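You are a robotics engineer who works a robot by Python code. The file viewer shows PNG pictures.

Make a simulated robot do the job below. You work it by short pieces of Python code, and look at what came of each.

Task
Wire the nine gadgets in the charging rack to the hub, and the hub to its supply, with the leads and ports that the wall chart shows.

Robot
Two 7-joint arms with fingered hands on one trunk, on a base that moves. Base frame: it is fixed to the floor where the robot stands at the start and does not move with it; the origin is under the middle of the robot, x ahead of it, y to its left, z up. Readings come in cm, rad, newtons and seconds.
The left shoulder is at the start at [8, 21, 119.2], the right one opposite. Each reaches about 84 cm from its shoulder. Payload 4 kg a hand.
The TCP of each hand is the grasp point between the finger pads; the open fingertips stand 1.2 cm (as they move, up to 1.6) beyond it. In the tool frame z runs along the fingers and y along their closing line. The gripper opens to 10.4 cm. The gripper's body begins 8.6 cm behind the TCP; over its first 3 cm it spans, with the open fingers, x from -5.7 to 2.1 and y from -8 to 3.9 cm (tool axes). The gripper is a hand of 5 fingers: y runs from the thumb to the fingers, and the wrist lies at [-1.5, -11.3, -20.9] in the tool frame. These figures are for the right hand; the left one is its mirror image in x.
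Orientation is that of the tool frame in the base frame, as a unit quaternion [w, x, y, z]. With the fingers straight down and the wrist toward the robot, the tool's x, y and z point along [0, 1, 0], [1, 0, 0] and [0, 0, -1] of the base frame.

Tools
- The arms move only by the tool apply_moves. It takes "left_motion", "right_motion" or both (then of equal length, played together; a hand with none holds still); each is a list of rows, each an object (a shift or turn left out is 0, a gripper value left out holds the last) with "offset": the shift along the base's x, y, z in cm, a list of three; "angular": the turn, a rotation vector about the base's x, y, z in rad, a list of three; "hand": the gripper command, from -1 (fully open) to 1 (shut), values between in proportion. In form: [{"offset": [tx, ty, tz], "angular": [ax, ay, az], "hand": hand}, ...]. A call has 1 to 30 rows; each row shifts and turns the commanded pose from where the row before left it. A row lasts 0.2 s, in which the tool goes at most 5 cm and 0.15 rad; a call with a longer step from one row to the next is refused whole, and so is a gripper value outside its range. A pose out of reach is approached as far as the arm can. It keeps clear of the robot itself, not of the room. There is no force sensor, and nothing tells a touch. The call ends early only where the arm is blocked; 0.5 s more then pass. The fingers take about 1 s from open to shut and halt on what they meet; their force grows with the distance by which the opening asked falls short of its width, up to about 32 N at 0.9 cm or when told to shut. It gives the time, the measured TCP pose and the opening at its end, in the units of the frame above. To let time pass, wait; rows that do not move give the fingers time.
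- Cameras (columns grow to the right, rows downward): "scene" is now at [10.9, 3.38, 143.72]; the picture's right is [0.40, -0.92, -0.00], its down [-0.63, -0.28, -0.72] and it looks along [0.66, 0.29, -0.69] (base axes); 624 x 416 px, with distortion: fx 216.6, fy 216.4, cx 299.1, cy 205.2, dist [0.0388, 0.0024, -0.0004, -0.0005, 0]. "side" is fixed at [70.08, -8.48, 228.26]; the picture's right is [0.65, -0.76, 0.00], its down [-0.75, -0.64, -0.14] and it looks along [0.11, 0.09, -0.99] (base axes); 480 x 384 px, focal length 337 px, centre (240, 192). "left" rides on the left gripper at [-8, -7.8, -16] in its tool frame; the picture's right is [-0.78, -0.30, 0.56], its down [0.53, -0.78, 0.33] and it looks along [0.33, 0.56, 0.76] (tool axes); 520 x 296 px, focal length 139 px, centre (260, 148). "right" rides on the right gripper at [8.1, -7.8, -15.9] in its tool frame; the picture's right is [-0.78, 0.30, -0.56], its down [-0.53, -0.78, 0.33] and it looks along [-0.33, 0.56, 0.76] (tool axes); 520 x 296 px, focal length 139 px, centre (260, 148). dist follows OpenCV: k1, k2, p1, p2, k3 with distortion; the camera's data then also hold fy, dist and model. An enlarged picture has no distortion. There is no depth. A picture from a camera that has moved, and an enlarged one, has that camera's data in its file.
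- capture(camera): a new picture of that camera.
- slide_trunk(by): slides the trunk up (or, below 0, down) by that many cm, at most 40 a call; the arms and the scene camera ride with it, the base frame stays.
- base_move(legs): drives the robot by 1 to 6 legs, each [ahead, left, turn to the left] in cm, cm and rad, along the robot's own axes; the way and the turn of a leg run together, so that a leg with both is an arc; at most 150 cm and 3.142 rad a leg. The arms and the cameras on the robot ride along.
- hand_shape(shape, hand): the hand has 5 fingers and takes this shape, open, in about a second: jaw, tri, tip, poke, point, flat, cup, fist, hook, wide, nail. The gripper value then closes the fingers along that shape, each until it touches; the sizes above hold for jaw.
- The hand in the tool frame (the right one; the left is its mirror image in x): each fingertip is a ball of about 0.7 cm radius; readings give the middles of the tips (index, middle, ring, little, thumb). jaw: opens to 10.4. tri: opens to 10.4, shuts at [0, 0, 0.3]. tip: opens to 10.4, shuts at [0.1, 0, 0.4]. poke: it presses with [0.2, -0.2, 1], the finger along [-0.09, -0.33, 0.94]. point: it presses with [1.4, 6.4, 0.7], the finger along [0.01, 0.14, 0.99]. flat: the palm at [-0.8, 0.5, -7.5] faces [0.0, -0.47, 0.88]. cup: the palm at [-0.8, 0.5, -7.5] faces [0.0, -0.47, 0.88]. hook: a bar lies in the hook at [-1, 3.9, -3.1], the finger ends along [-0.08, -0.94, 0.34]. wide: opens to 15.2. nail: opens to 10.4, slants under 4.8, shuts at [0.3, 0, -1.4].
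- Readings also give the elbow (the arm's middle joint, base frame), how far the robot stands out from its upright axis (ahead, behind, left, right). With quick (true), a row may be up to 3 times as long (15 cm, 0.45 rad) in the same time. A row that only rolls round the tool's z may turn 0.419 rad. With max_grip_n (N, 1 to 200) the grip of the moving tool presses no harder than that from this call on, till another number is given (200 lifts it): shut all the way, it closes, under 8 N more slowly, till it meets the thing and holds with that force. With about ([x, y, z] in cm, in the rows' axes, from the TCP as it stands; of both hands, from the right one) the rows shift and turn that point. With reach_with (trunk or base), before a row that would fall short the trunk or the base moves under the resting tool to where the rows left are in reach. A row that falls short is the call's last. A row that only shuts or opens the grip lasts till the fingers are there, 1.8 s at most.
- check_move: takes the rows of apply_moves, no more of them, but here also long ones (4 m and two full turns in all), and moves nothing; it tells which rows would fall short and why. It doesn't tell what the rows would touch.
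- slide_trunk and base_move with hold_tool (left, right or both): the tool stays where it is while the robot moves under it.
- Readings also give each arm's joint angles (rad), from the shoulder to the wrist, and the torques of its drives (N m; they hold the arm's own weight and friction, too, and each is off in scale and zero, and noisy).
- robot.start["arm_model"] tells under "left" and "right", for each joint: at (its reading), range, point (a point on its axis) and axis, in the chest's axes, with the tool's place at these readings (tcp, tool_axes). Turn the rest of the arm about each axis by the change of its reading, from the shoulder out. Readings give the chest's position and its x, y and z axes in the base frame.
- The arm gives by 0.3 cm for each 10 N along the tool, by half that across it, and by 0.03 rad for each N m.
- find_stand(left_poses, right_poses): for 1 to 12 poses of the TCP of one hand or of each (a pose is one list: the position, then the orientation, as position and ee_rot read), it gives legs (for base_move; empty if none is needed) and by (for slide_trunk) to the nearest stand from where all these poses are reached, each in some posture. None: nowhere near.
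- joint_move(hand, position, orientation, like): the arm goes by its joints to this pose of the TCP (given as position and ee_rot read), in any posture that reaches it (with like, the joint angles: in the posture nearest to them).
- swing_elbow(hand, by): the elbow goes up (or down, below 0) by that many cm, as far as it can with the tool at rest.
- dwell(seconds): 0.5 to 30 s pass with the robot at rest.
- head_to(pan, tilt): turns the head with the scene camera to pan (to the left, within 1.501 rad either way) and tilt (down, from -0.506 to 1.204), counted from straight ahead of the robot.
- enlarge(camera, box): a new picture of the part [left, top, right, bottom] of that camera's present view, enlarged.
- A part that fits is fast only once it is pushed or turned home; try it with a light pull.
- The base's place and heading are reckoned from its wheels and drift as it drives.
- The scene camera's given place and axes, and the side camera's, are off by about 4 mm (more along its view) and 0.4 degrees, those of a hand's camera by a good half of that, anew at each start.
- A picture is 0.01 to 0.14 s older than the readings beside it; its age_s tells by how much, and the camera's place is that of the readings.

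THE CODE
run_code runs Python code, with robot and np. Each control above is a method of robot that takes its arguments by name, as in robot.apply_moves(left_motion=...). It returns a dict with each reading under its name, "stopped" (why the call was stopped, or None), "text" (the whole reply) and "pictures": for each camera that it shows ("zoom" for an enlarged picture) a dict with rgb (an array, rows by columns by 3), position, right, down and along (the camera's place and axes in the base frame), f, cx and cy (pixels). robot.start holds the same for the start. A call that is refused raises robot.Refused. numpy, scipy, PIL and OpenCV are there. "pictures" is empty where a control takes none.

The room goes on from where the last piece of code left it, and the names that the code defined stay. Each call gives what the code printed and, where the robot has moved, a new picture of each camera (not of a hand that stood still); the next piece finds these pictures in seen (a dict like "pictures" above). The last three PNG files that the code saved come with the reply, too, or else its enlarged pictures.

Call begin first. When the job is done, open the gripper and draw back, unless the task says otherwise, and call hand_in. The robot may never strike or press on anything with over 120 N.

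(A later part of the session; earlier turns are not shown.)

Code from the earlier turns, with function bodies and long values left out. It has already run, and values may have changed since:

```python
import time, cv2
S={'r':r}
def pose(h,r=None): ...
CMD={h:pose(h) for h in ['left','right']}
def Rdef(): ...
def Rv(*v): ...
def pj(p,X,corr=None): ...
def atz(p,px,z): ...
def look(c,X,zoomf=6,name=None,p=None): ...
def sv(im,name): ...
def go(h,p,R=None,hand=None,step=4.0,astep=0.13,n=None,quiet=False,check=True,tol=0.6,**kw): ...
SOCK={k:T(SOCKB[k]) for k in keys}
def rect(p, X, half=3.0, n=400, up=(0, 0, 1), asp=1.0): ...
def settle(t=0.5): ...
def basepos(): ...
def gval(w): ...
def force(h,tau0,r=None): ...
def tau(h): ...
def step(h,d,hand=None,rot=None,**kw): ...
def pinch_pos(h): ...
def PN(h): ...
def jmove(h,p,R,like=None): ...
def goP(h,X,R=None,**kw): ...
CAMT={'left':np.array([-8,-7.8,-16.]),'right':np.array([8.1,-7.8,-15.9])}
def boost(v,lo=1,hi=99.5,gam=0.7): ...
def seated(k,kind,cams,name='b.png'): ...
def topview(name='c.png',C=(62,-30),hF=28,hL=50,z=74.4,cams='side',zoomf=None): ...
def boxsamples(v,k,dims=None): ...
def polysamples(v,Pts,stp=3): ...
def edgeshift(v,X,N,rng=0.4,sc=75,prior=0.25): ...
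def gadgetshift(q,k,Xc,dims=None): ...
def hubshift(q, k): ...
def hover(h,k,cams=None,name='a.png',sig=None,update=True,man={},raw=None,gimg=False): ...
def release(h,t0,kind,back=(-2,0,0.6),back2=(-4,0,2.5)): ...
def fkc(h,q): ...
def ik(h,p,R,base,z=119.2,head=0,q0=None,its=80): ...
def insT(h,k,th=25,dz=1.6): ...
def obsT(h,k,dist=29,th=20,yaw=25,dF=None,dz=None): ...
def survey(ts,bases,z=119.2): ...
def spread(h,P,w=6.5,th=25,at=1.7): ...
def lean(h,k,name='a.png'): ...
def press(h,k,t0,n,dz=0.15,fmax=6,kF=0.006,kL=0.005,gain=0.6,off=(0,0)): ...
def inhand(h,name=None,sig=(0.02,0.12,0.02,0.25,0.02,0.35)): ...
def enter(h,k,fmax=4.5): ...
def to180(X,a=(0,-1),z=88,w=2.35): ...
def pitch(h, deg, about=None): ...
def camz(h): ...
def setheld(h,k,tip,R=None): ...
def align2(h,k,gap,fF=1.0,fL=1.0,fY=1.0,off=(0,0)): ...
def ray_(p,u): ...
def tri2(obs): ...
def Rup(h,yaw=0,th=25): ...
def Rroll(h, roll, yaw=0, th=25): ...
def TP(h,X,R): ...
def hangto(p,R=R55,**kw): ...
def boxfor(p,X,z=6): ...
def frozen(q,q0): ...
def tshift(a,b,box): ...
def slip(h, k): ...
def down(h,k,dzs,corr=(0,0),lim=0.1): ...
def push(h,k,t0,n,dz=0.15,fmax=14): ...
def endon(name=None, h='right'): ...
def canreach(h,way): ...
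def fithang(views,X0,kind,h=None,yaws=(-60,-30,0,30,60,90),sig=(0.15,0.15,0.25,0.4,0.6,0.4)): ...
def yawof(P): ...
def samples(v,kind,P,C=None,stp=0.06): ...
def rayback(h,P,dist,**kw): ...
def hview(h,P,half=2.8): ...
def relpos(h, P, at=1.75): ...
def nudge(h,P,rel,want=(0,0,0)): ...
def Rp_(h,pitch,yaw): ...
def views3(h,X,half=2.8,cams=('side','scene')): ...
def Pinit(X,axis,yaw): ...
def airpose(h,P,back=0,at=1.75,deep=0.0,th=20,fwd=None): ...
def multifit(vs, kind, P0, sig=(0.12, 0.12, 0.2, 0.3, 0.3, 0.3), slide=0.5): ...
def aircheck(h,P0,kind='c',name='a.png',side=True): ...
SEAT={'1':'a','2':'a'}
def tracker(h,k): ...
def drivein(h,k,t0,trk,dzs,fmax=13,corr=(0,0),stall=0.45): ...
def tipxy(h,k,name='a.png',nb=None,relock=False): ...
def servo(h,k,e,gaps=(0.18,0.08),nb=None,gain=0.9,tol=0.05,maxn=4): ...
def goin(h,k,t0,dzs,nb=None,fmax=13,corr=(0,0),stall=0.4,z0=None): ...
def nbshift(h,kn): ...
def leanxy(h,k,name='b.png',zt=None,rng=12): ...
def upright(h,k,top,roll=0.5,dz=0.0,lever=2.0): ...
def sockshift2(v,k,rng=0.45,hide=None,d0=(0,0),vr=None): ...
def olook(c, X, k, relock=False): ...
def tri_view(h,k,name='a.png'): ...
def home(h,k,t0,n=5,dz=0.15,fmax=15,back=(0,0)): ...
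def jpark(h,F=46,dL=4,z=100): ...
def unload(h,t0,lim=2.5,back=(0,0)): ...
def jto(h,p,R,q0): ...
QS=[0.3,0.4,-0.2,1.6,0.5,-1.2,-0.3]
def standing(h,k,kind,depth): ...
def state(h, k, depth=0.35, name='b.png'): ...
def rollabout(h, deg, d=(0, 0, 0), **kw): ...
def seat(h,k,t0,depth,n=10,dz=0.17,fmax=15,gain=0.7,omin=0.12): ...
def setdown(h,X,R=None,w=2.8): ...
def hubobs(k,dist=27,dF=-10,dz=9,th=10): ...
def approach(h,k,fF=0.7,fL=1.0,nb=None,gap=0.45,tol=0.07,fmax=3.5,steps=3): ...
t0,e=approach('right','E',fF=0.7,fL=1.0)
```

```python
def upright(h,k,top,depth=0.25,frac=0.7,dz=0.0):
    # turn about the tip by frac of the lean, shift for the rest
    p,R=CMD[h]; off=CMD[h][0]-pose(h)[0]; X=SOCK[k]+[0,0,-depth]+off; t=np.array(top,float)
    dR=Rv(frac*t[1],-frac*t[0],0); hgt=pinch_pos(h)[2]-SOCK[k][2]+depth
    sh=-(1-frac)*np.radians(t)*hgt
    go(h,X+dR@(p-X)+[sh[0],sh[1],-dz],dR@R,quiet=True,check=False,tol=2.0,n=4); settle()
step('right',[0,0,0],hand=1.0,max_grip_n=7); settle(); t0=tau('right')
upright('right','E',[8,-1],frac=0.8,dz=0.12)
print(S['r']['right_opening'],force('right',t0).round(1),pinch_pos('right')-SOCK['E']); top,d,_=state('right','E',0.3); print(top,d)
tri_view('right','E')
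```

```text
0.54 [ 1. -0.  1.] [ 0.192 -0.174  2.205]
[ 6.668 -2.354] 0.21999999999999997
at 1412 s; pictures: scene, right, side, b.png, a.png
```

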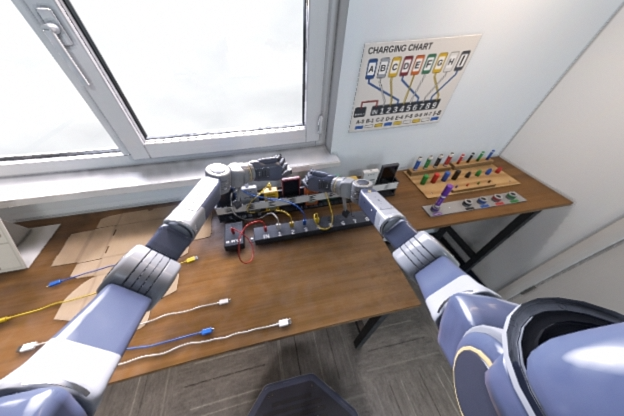

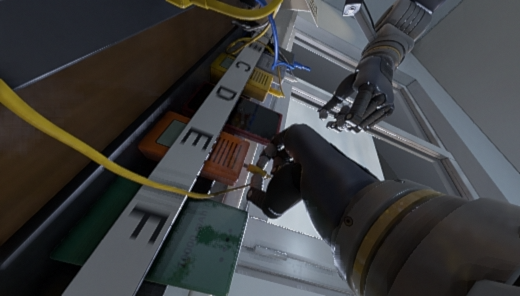

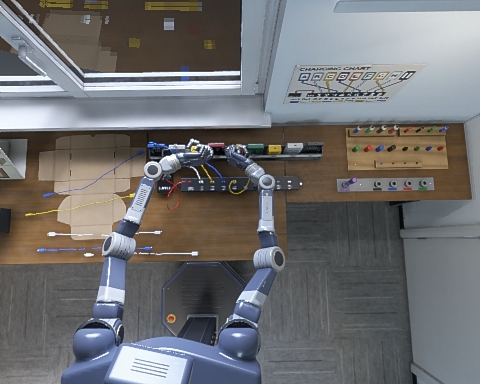

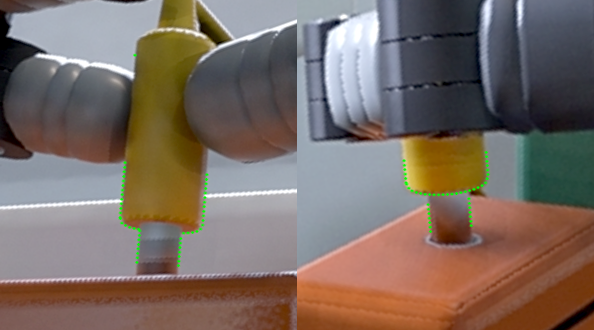

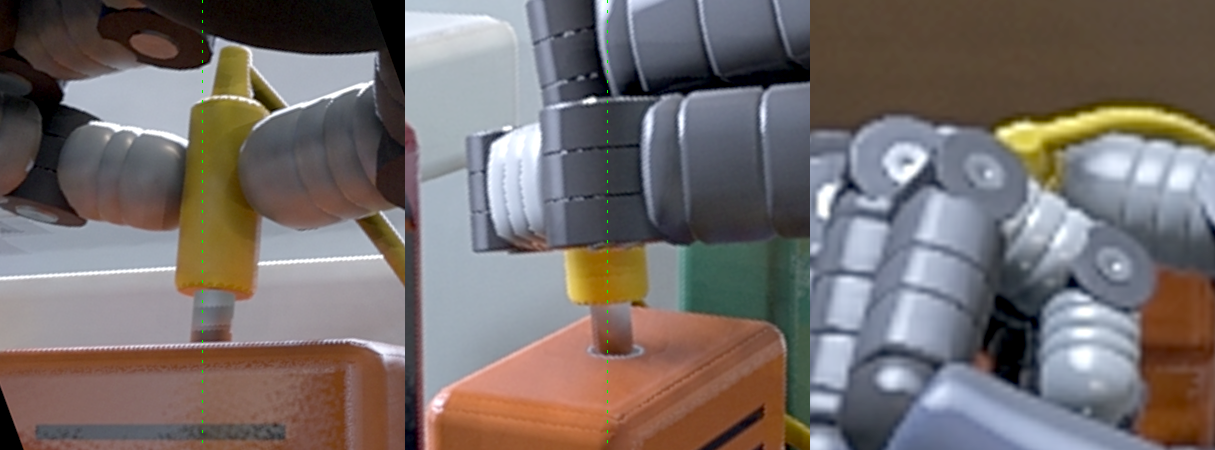

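```python
upright('right','E',[6,-2.4],frac=0.7,dz=0.2)
print(S['r']['right_opening'],force('right',t0).round(1),pinch_pos('right')-SOCK['E']); top,d,_=state('right','E',0.3); print(top,d)
step('right',[0,0,-0.2]); 
print(S['r']['right_opening'],force('right',t0).round(1),pinch_pos('right')-SOCK['E']); top,d,_=state('right','E',0.3); print(top,d)
tri_view('right','E')
```

```text
0.54 [ 1.4 -0.3  1.2] [-0.06   0.003  2.192]
[2.029 0.392] 0.33999999999999997
0.54 [1.9 0.1 1.8] [ 0.035 -0.085  2.182]
[2.716 1.274] 0.36666666666666664
at 1414 s; pictures: scene, right, side, b.png, a.png
```

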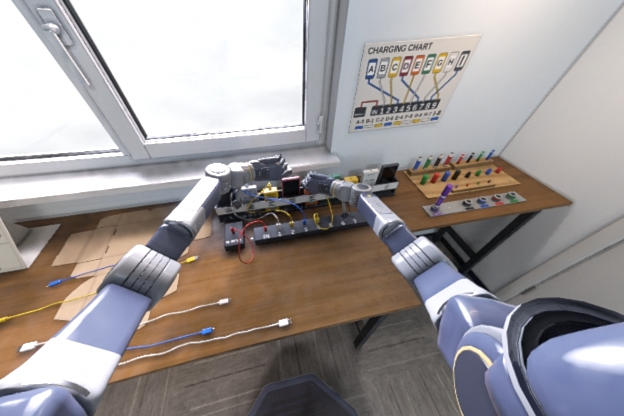

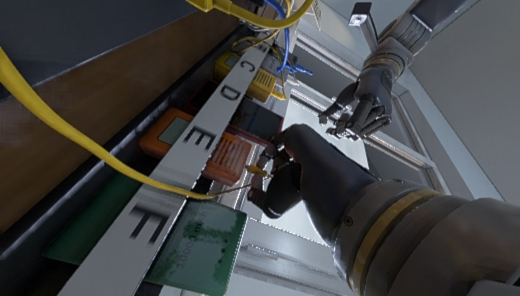

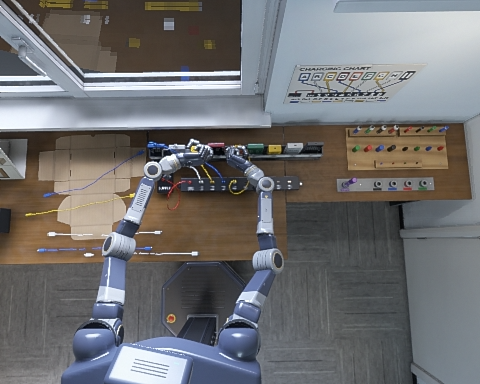

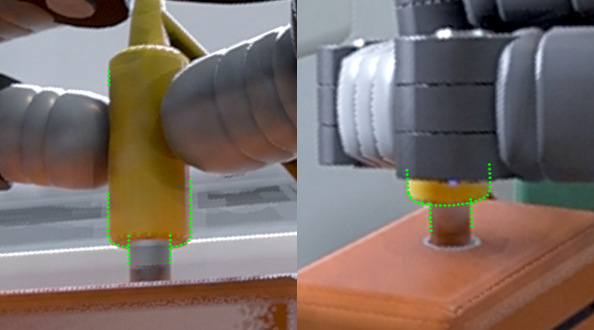

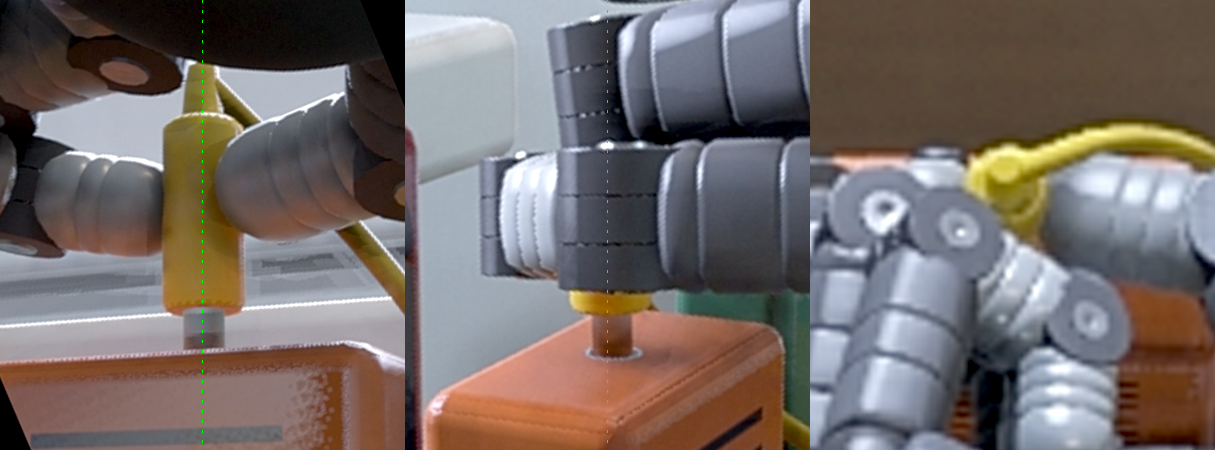

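```python
step('right',[0,0,0],hand=1.0,max_grip_n=18); settle(); print(S['r']['right_opening'])
d=seat('right','E',t0,0.35,n=12)
```

```text
0.41
  f [1.2 0.3 2.9] depth 0.19 top [6.2 6.8] pinch z 2.12 open 0.41
  f [1.1 0.4 4.7] depth 0.22 top [-3.6  1.6] pinch z 1.98 open 0.4
  f [1.1 0.3 6. ] depth 0.12 top [6.2 5.6] pinch z 1.89 open 0.4
  f [1.4 1.1 7.5] depth 0.14 top [4.8 3.9] pinch z 1.85 open 0.38
  f [3.1 1.5 8.4] depth 0.15 top [-2.9 -0.8] pinch z 1.76 open 0.41
  f [2.4 1.6 5.7] depth 0.42 top [6.2 9. ] pinch z 1.36 open 0.41
  f [4.5 3.3 7.2] depth 0.48 top [ 9.  -0.3] pinch z 1.32 open 0.37
  f [6.1 2.7 9.5] depth 0.56 top [-5.1 -4.5] pinch z 1.28 open 0.33
  f [ 4.   1.5 11.1] depth 0.71 top [-6.8 -3.1] pinch z 1.38 open 0.34
  f [ 2.5  1.4 12.1] depth 1.08 top [6.8 3.2] pinch z 1.28 open 0.34
  f [ 2.7  0.7 12.5] depth 0.85 top [6.6 2.5] pinch z 1.24 open 0.34
at 1420 s; pictures: scene, right, side, a.png
```

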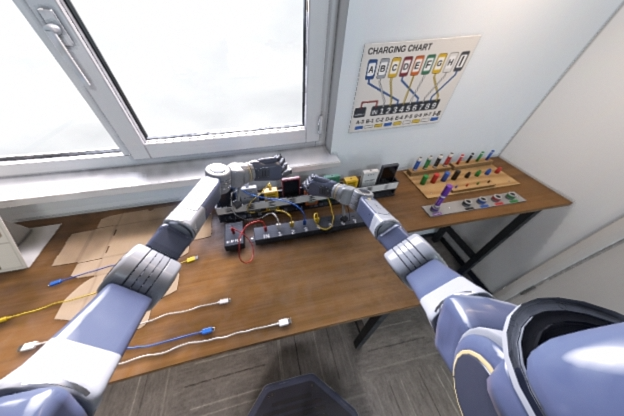

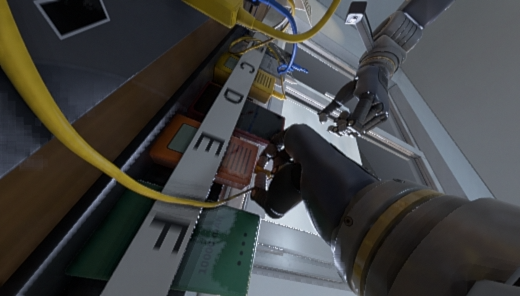

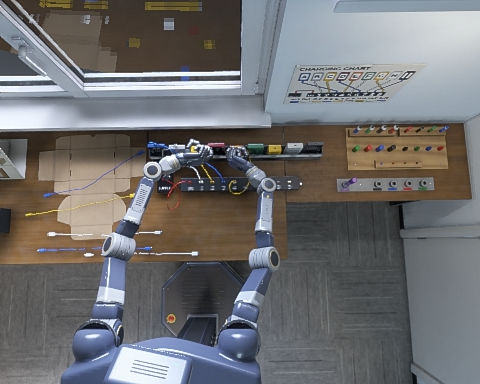

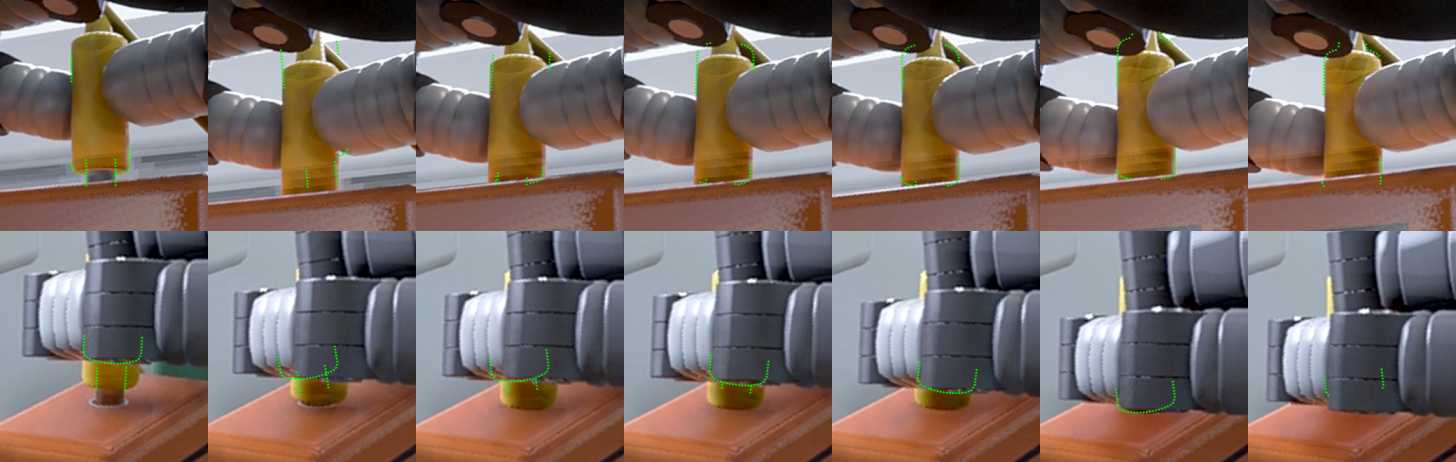

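```python
p,R=pose('right'); print('cam',p+R@CAMT['right'])
release('right',t0,'o',back=(-1.6,0,1.0),back2=(-3,0,5)); SEAT['E']='o'; seated('E','o',['right','left'])
```

```text
cam [ 70.547 -58.735  81.477]
at 1426 s; pictures: scene, right, side, b.png
```

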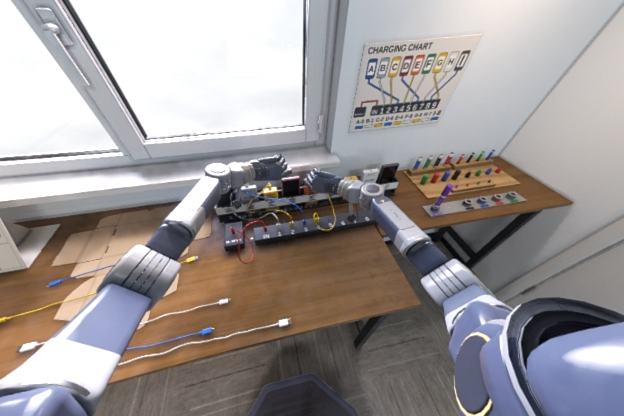

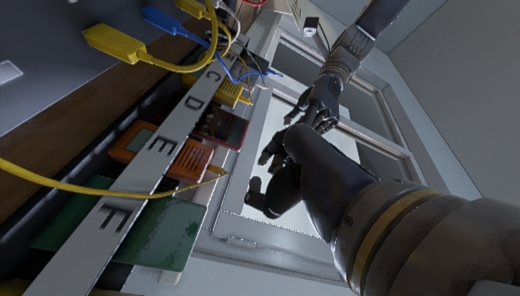

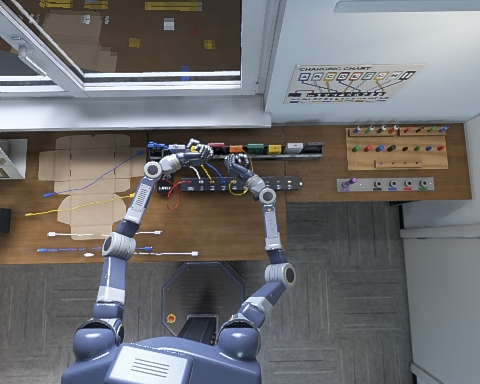

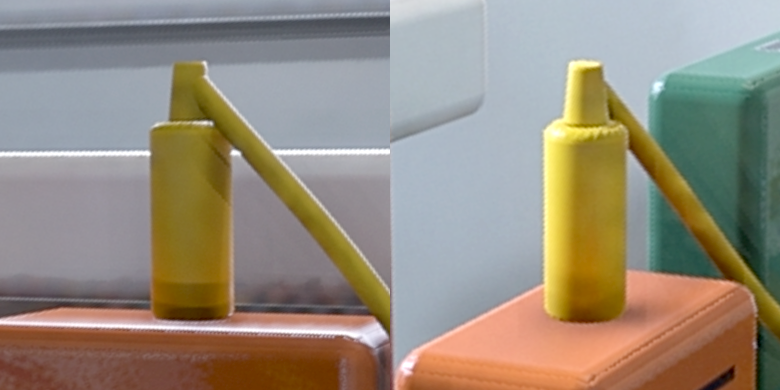

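```python
step('left',[-8,3,7],n=3)
step('right',[-4,-1,9],n=3); step('right',[-12,-2,2],n=4)
jpark('left',F=42,dL=12,z=104); jpark('right',F=42,dL=10,z=104)
topview('c.png',C=(62,-20),hF=30,hL=62)
X=np.array([75,-55,79.]); sv(boost(rect(look('scene',X,4),X,16,700))['rgb'],'a.png')
print(S['r']['right_joint angles'],S['r']['left_joint angles'])
```

```text
left p [ 51.517   4.101 103.98 ] err [-0.034  0.005 -0.02 ] rot err deg [ 0.22   0.135 -0.281] open 2.92 q [-0.222  1.82   1.684  2.185 -0.855 -1.857 -2.073]
right p [ 51.622 -61.764 103.9  ] err [ 0.07  0.14 -0.1 ] rot err deg [-0.017  0.23   0.132] open 1.61 q [ 1.592  0.78  -1.011  2.239  1.072 -1.401 -0.002]
[1.592, 0.78, -1.011, 2.239, 1.072, -1.401, -0.002] [-0.223, 1.84, 1.686, 2.183, -0.871, -1.843, -2.079]
at 1441 s; pictures: scene, right, left, side, c.png, a.png
```

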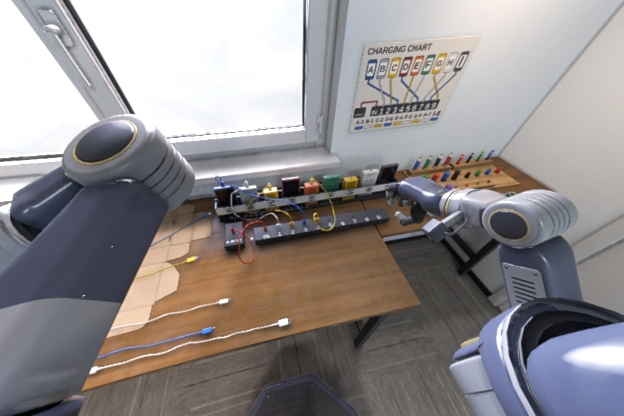

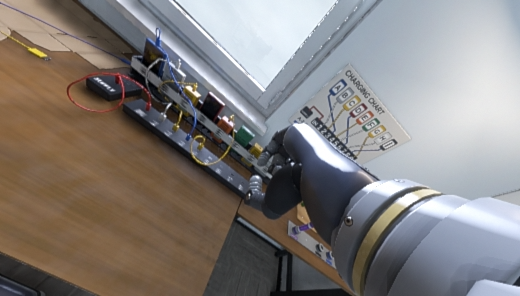

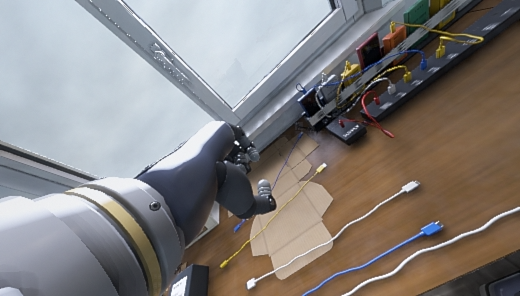

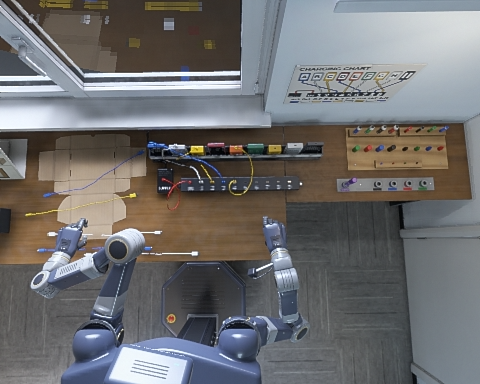

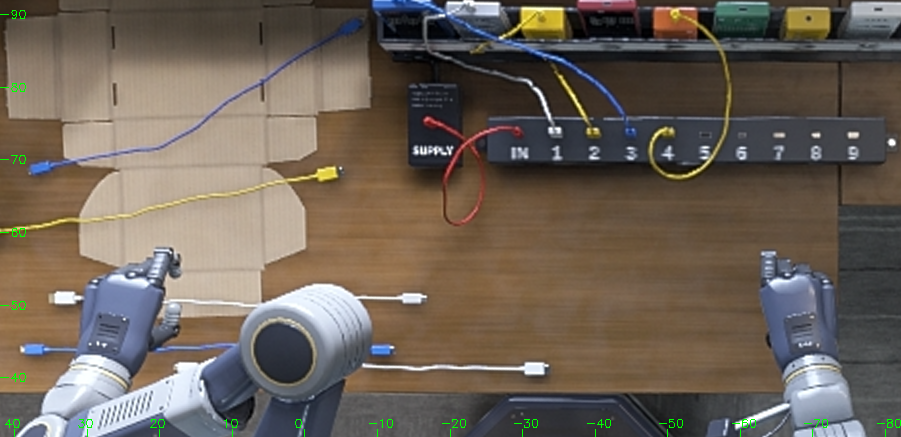

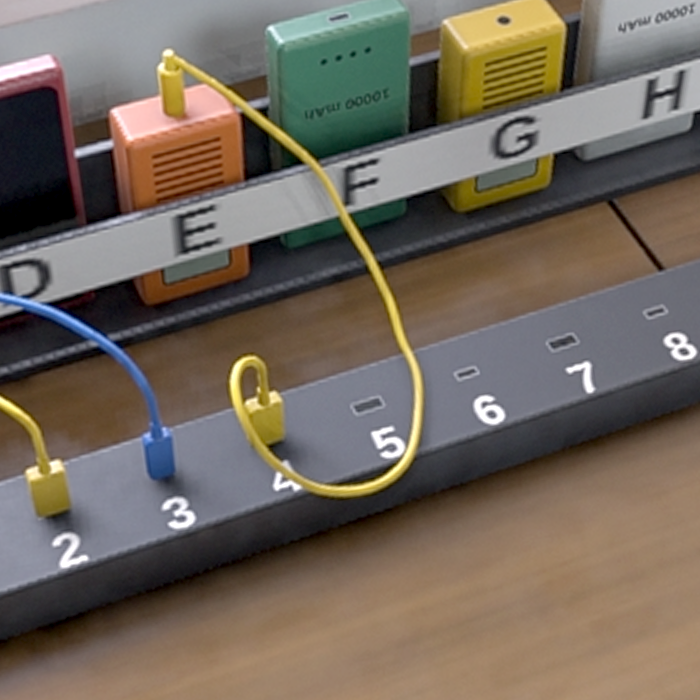

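```python
QK=[1.0,0.6,-0.8,2.0,0.9,-1.4,-0.1]
def jpark(h,F=46,dL=6,z=102):
    b,_=basepos(); s=1 if h=='left' else -1; R=Rv(0,0,-s*10)@Rv(0,-20,0)@Rdef(); p=np.array([b[0]+F,b[1]+s*(22+dL),z])
    try: jmove(h,p,R,like=QK)
    except robot.Refused as ex: print('refused',str(ex)[:200]); go(h,p,R)
jpark('left',F=47,dL=8,z=104)
tr=obsT('right','5',dist=26,th=15,dF=-10,dz=12)
print(tr[0]+tr[1]@PN('right'))
jto('right',tr[0]+[-6,0,4],tr[1],QS)
X=np.array([76,-53,81.])
vs=[boost(rect(look(c,X,z),X,12,600)) for c,z in (('right',2.5),('scene',5),('side',6))]; S['vs']=vs
sv(np.hstack([v['rgb'] for v in vs]),'a.png')
```

```text
refused it found no way there; nothing moved
left p [ 56.518   0.137 104.13 ] err [-0.027  0.048  0.13 ] rot err deg [ 0.247  0.285 -0.021] open 2.92 q [-0.454  1.857  1.698  2.14  -0.796 -1.62  -1.918]
[ 74.199 -67.181  93.119]
right p [ 69.522 -66.632  96.92 ] err [ 0.002 -0.066 -0.036] rot err deg [ 0.04   0.077 -0.002] open 1.61 q [ 0.901  0.918 -0.494  0.801  1.756 -1.679 -2.925]
at 1445 s; pictures: scene, right, left, side, a.png
```

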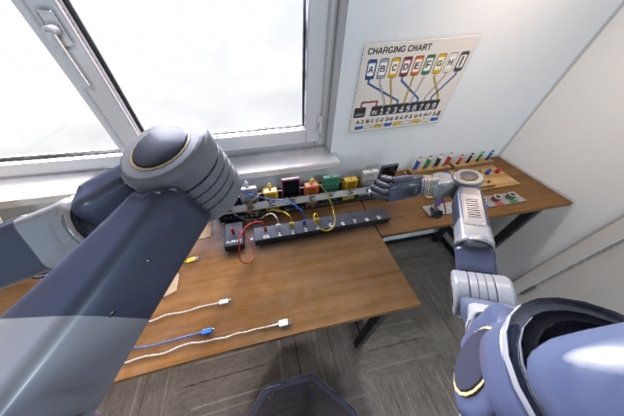

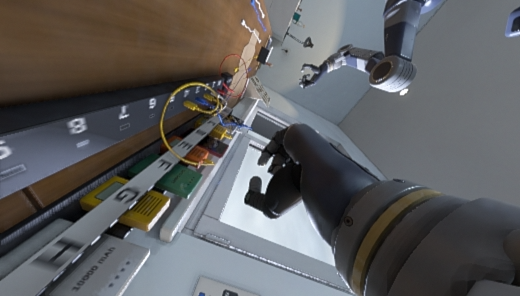

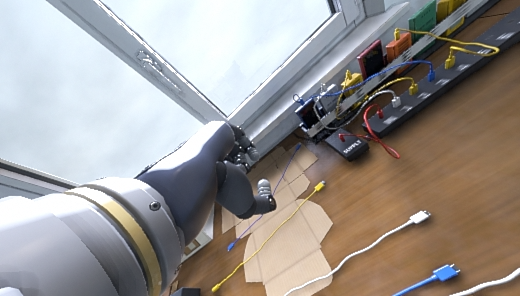

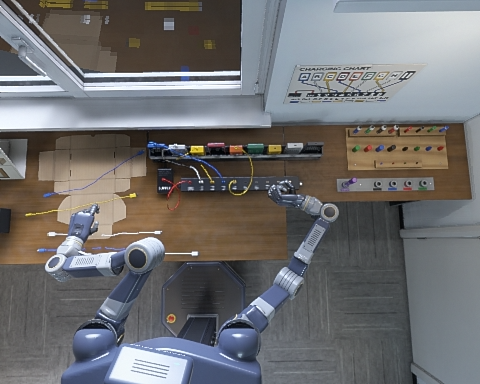

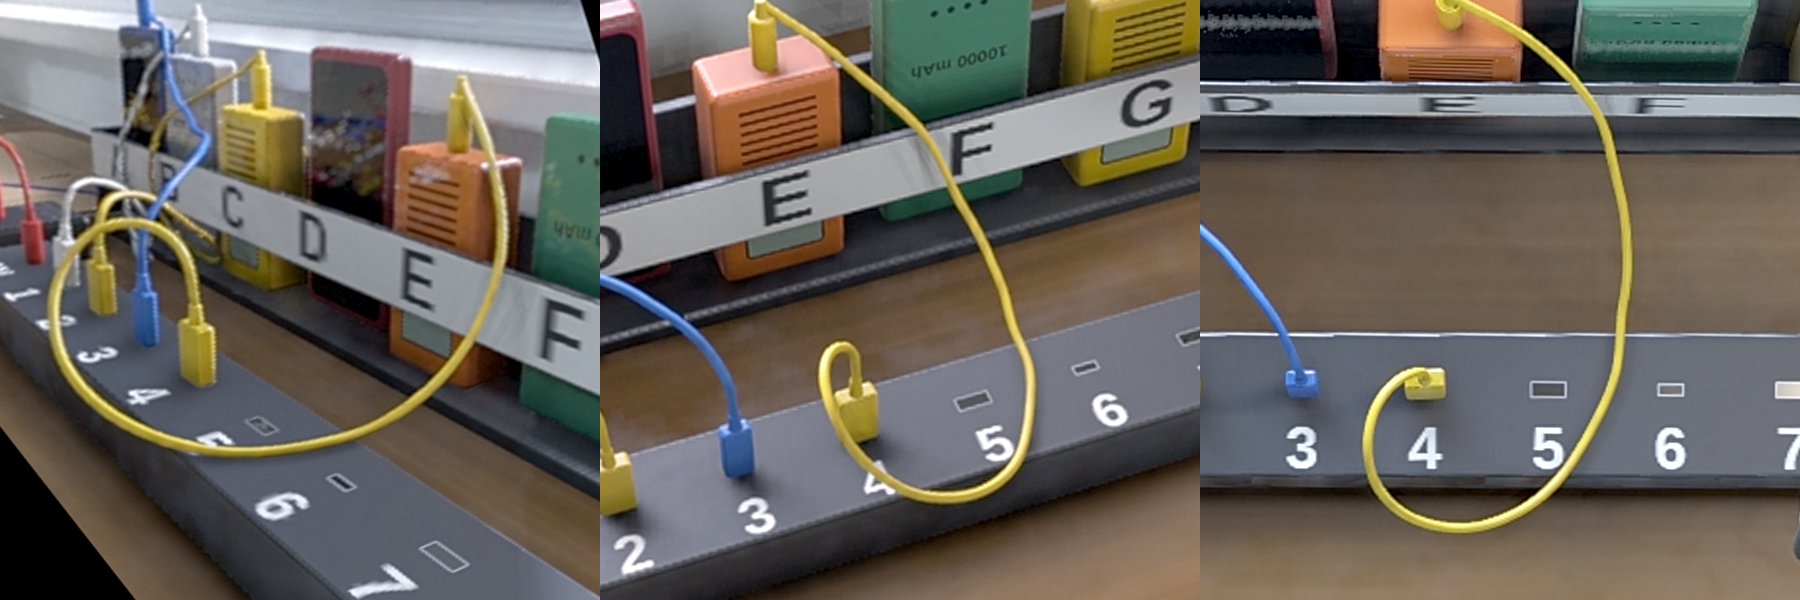

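```python
def cordz(vs,pts,col='y',zr=(74.2,92)):
    ms=[]
    for v in vs:
        im=v['rgb'].astype(float); r,g,b=im[...,0],im[...,1],im[...,2]
        m={'y':(g-b>55)&(r-b>55)&(r-g<45),'b':(b-r>60),'w':(np.minimum(np.minimum(r,g),b)>170)}[col]
        ms.append(cv2.distanceTransform((~m).astype(np.uint8),cv2.DIST_L2,3))
    out=[]
    for u in pts:
        best=[]
        for z in np.arange(*zr,0.1):
            X=atz(vs[-1],np.array(u,float),z); c=0
            for v,m in zip(vs[:-1],ms[:-1]):
                w=pj(v,X); c+=m[int(np.clip(w[1],0,m.shape[0]-1)),int(np.clip(w[0],0,m.shape[1]-1))]
            best.append((c,z,X))
        c0=min(b[0] for b in best); X=np.median([b[2] for b in best if b[0]<=c0+1],axis=0); print(u,X.round(1),round(float(c0),1)); out.append(X)
    return np.array(out)
C=cordz(S['vs'],[(190,380),(168,440),(200,505),(270,528),(340,505),(390,440),(415,370),(424,280),(420,190),(400,110)])
```

```text
(190, 380) [ 72.3 -48.7  83.4] 0.0
(168, 440) [ 69.9 -47.8  83.5] 0.0
(200, 505) [ 67.6 -49.1  81.5] 3.8
(270, 528) [ 67.  -51.8  79.5] 0.0
(340, 505) [ 67.1 -54.5  85.2] 0.0
(390, 440) [ 70.9 -56.7  77.5] 0.0
(415, 370) [ 73.8 -57.8  77.4] 0.0
(424, 280) [ 77.4 -58.1  78. ] 0.0
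(420, 190) [ 80.8 -57.9  79.7] 0.0
(400, 110) [ 83.4 -57.   82.8] 3.7
at 1445 s; pictures: none, as the robot has not moved
```

```python
step('right',[-8,0,5],n=3)
R=Rv(0,-25,0)@Rdef()
p,_=TP('right',[63,-52.5,92],R)
try: jmove('right',p,R,like=QK)
except robot.Refused as ex: print(ex)
goP('right',[65.6,-52.2,83],R,hand=gval(3.0)); settle()
X=np.array([67,-52,80.5])
vs=[boost(rect(look(c,X,z),X,7,500)) for c,z in (('right',3),('left',6),('side',6))]; S['vs']=vs
sv(np.hstack([v['rgb'] for v in vs]),'a.png'); print(S['r']['right_shape'])
```

```text
right p [ 63.612 -52.659  90.83 ] err [-0.001  0.061  0.144] rot err deg [-0.027  0.066  0.09 ] open 1.61 q [ 1.3    0.668 -1.621  1.944  0.093 -0.908  0.667]
right p [ 66.088 -52.427  81.44 ] err [-0.125 -0.007 -0.246] rot err deg [-0.129  0.022  0.067] open 2.91 q [ 1.293  0.534 -1.684  1.662 -0.094 -0.641  0.719]
nail
at 1453 s; pictures: scene, right, side, a.png
```

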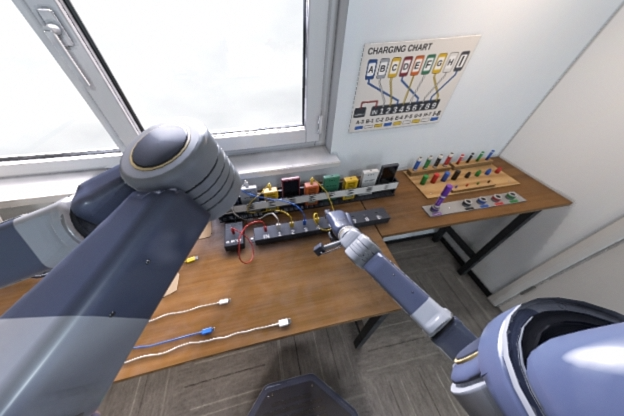

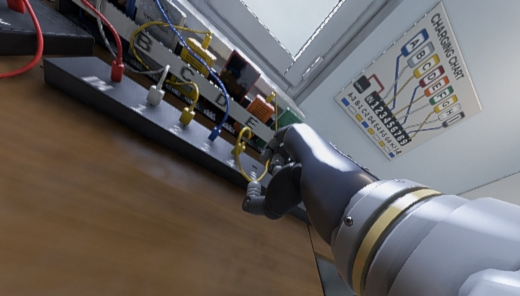

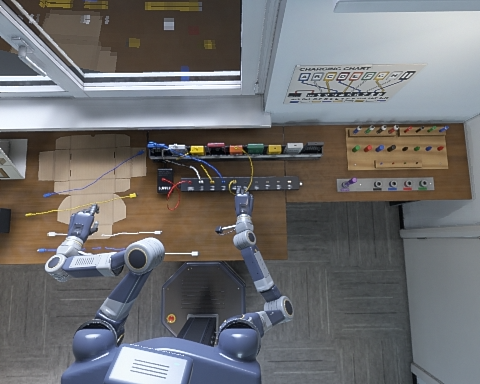

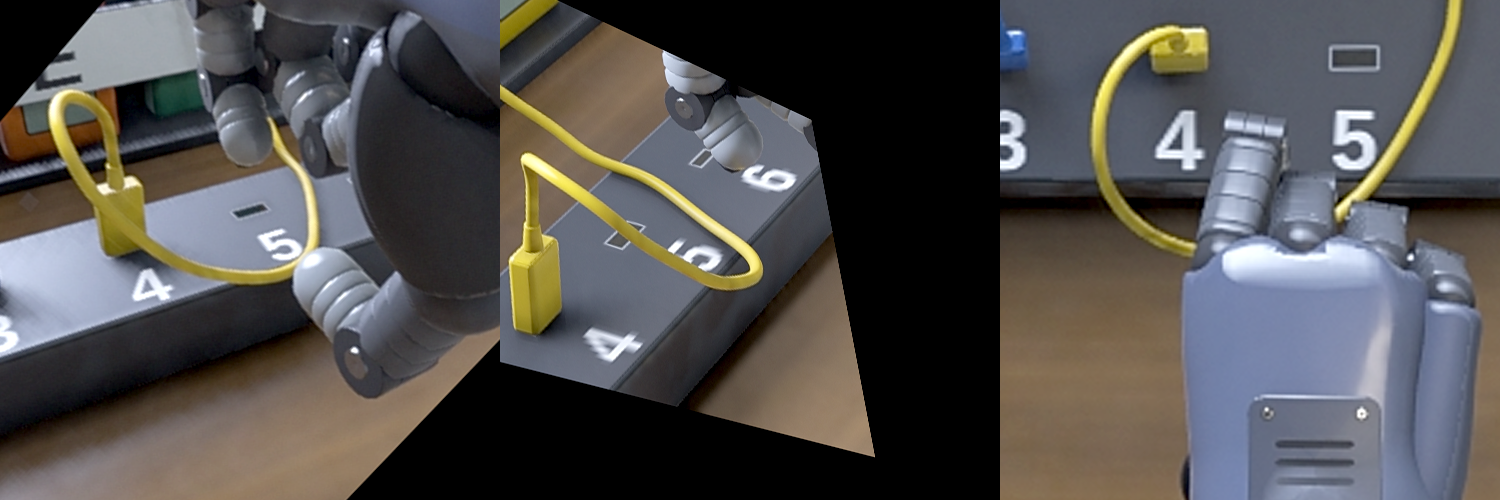

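```python
goP('right',[67.4,-52,78.8],quiet=True,step=2)
step('right',[0,0,0],hand=1.0,max_grip_n=3); print(S['r']['right_opening'])
goP('right',[68,-52,84],quiet=True,step=2); settle()
X=np.array([69,-52,83])
vs=[boost(rect(look(c,X,z),X,8,500)) for c,z in (('right',3),('left',6),('side',6))]; S['vs']=vs
sv(np.hstack([v['rgb'] for v in vs]),'a.png'); print(S['r']['right_opening'])
```

```text
0.02
0.02
at 1458 s; pictures: scene, right, side, a.png
```

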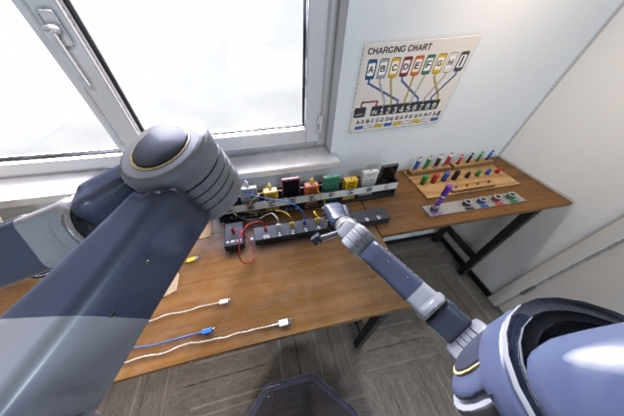

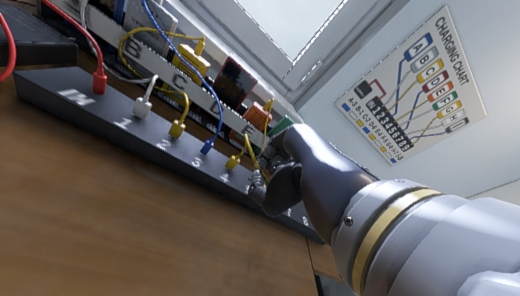

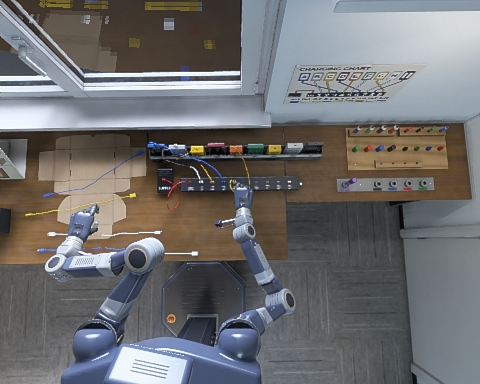

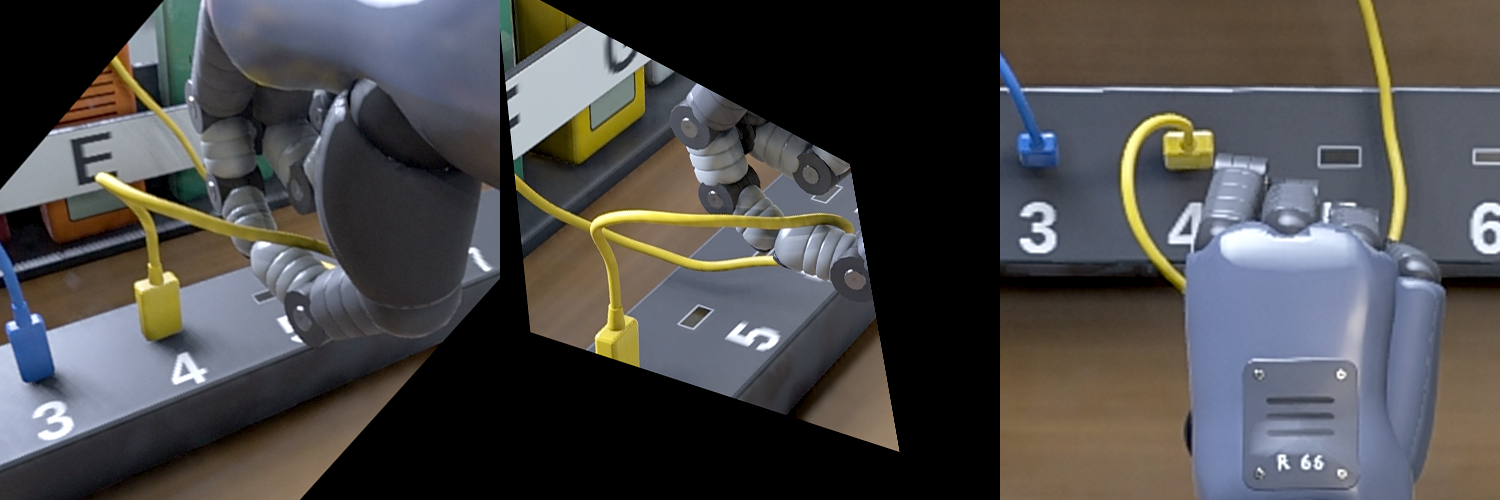

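```python
t0=tau('right')
goP('right',[72,-51,93],quiet=True,step=2.5)
goP('right',[78,-48,98],quiet=True,step=2.5); settle()
X=np.array([76,-48,88])
vs=[boost(rect(look(c,X,z),X,14,500)) for c,z in (('right',1.5),('scene',5),('side',6))]; S['vs']=vs
sv(np.hstack([v['rgb'] for v in vs]),'a.png'); print(S['r']['right_opening'])
```

```text
0.02
at 1461 s; pictures: scene, right, side, a.png
```

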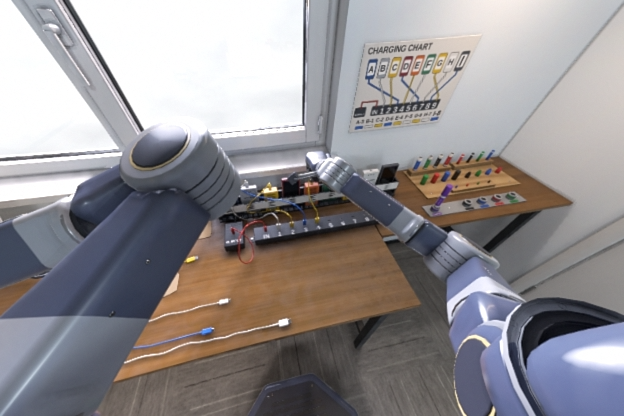

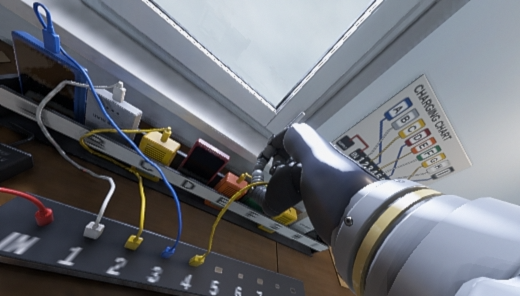

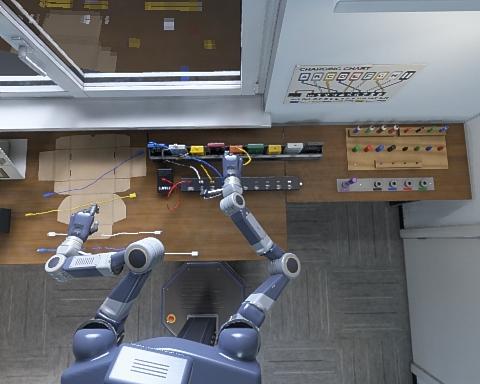

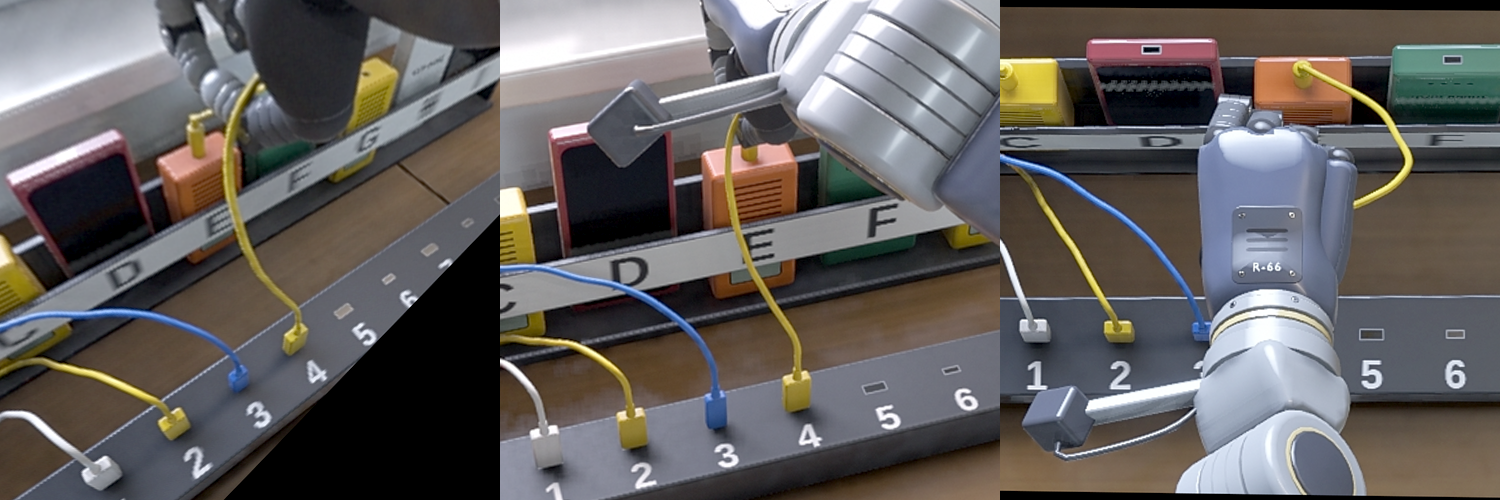

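```python
goP('right',[79,-41,95],quiet=True,step=2.5)
goP('right',[79,-42,89.5],quiet=True,step=2.5); settle()
X=np.array([77,-47,85])
vs=[boost(rect(look(c,X,z),X,14,500)) for c,z in (('right',1.5),('left',4),('side',6))]; S['vs']=vs
sv(np.hstack([v['rgb'] for v in vs]),'a.png'); print(S['r']['right_opening'])
```

```text
0.02
at 1464 s; pictures: scene, right, side, a.png
```

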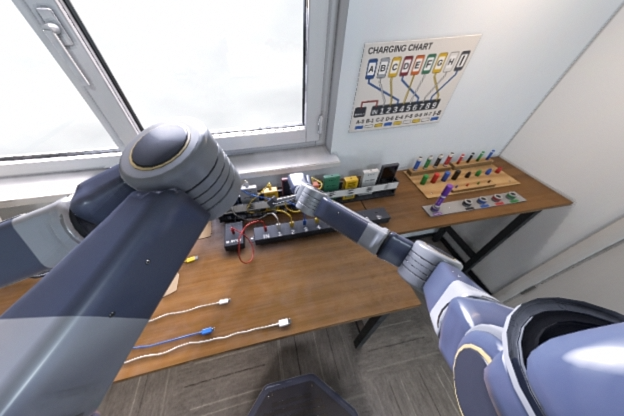

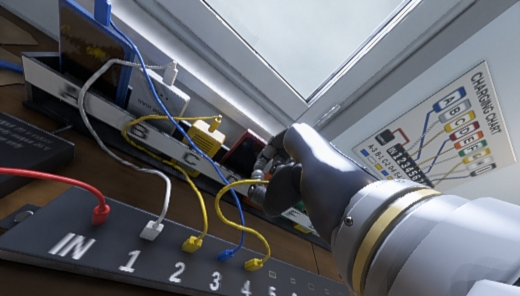

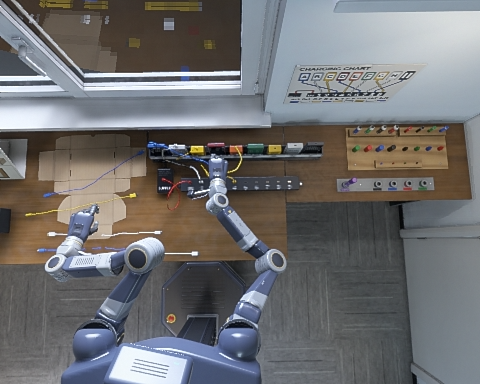

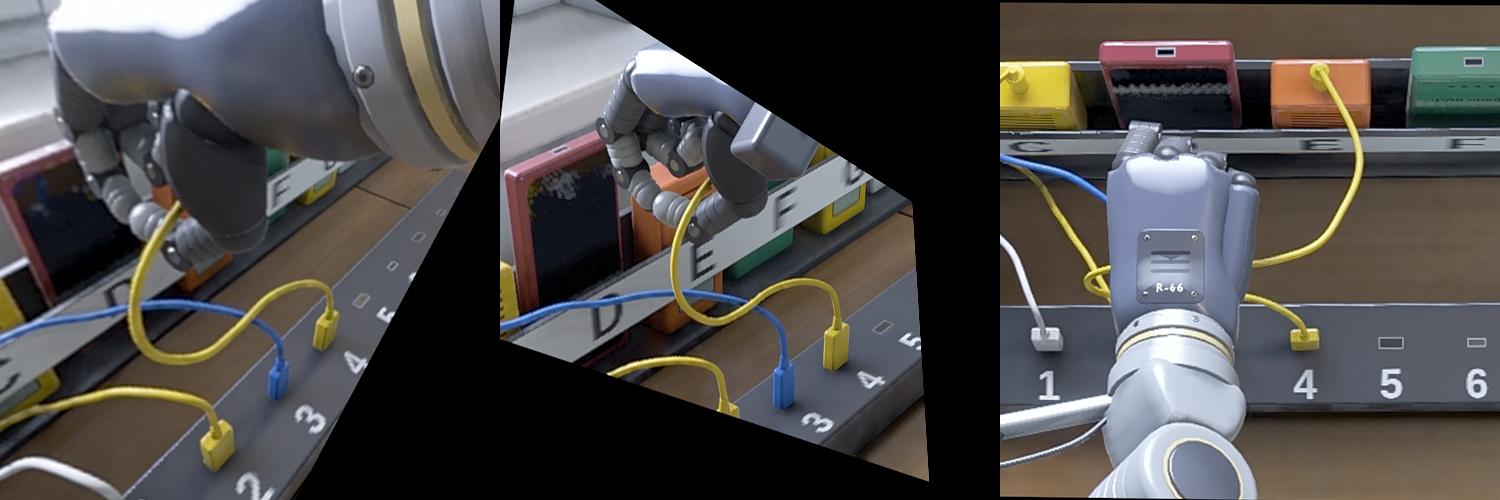

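```python
goP('right',[77.5,-42,90],Rv(0,-12,0)@Rdef(),quiet=True,step=2.5)
step('right',[-0.5,0,0.5],hand=gval(6.0)); step('right',[0,0,0])
goP('right',[75,-43,98],quiet=True,step=2.5); settle()
X=np.array([77,-47,85])
vs=[boost(rect(look(c,X,z),X,14,500)) for c,z in (('right',1.5),('left',4),('side',6))]; S['vs']=vs
sv(np.hstack([v['rgb'] for v in vs]),'a.png'); print(S['r']['right_opening'])
```

```text
5.95
at 1468 s; pictures: scene, right, side, a.png
```

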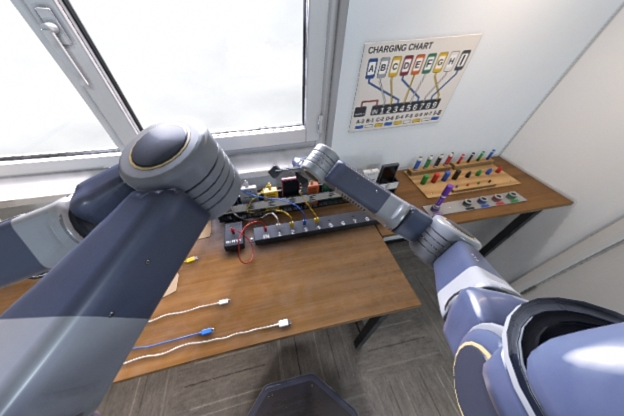

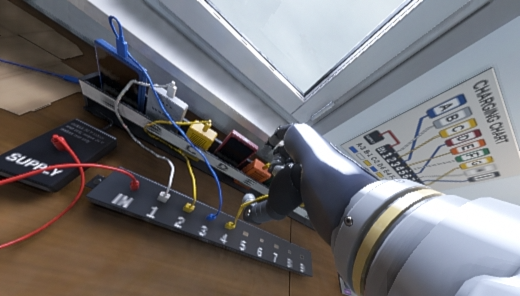

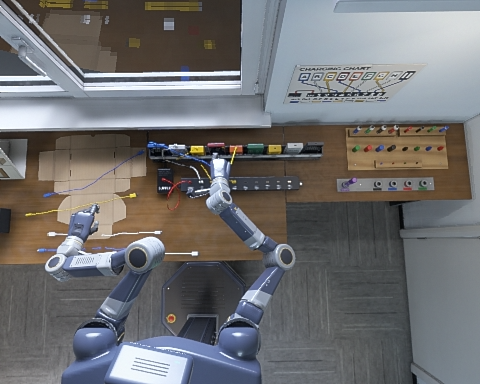

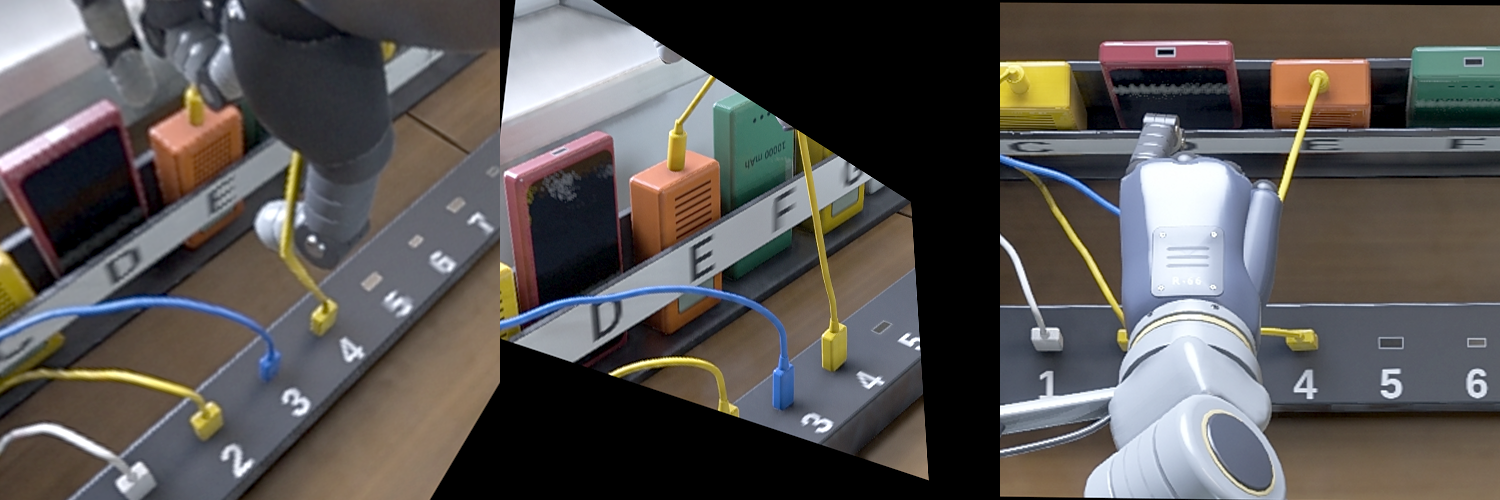

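```python
print(force('right',t0).round(1))
goP('right',[76.5,-42.5,92],quiet=True,step=2.5); settle()
X=np.array([74,-44,91])
vs=[boost(rect(look(c,X,z),X,8,500)) for c,z in (('right',2),('left',4),('scene',6))]; S['vs']=vs
sv(np.hstack([v['rgb'] for v in vs]),'a.png'); print(S['r']['right_opening'],S['r']['right_fingertips'])
seated('E','o',['left','right'],'b.png'); seated('4','a',['left','right'],'c.png')
```

```text
[  3.    1.  -10.3]
6.05 [[0.08, 3.66, -0.41], [-0.93, -0.27, -4.72], [-2.49, -0.69, -5.45], [-3.62, -0.82, -6.24], [-0.07, -3.72, -0.59]]
at 1470 s; pictures: scene, right, side, a.png, b.png, c.png
```

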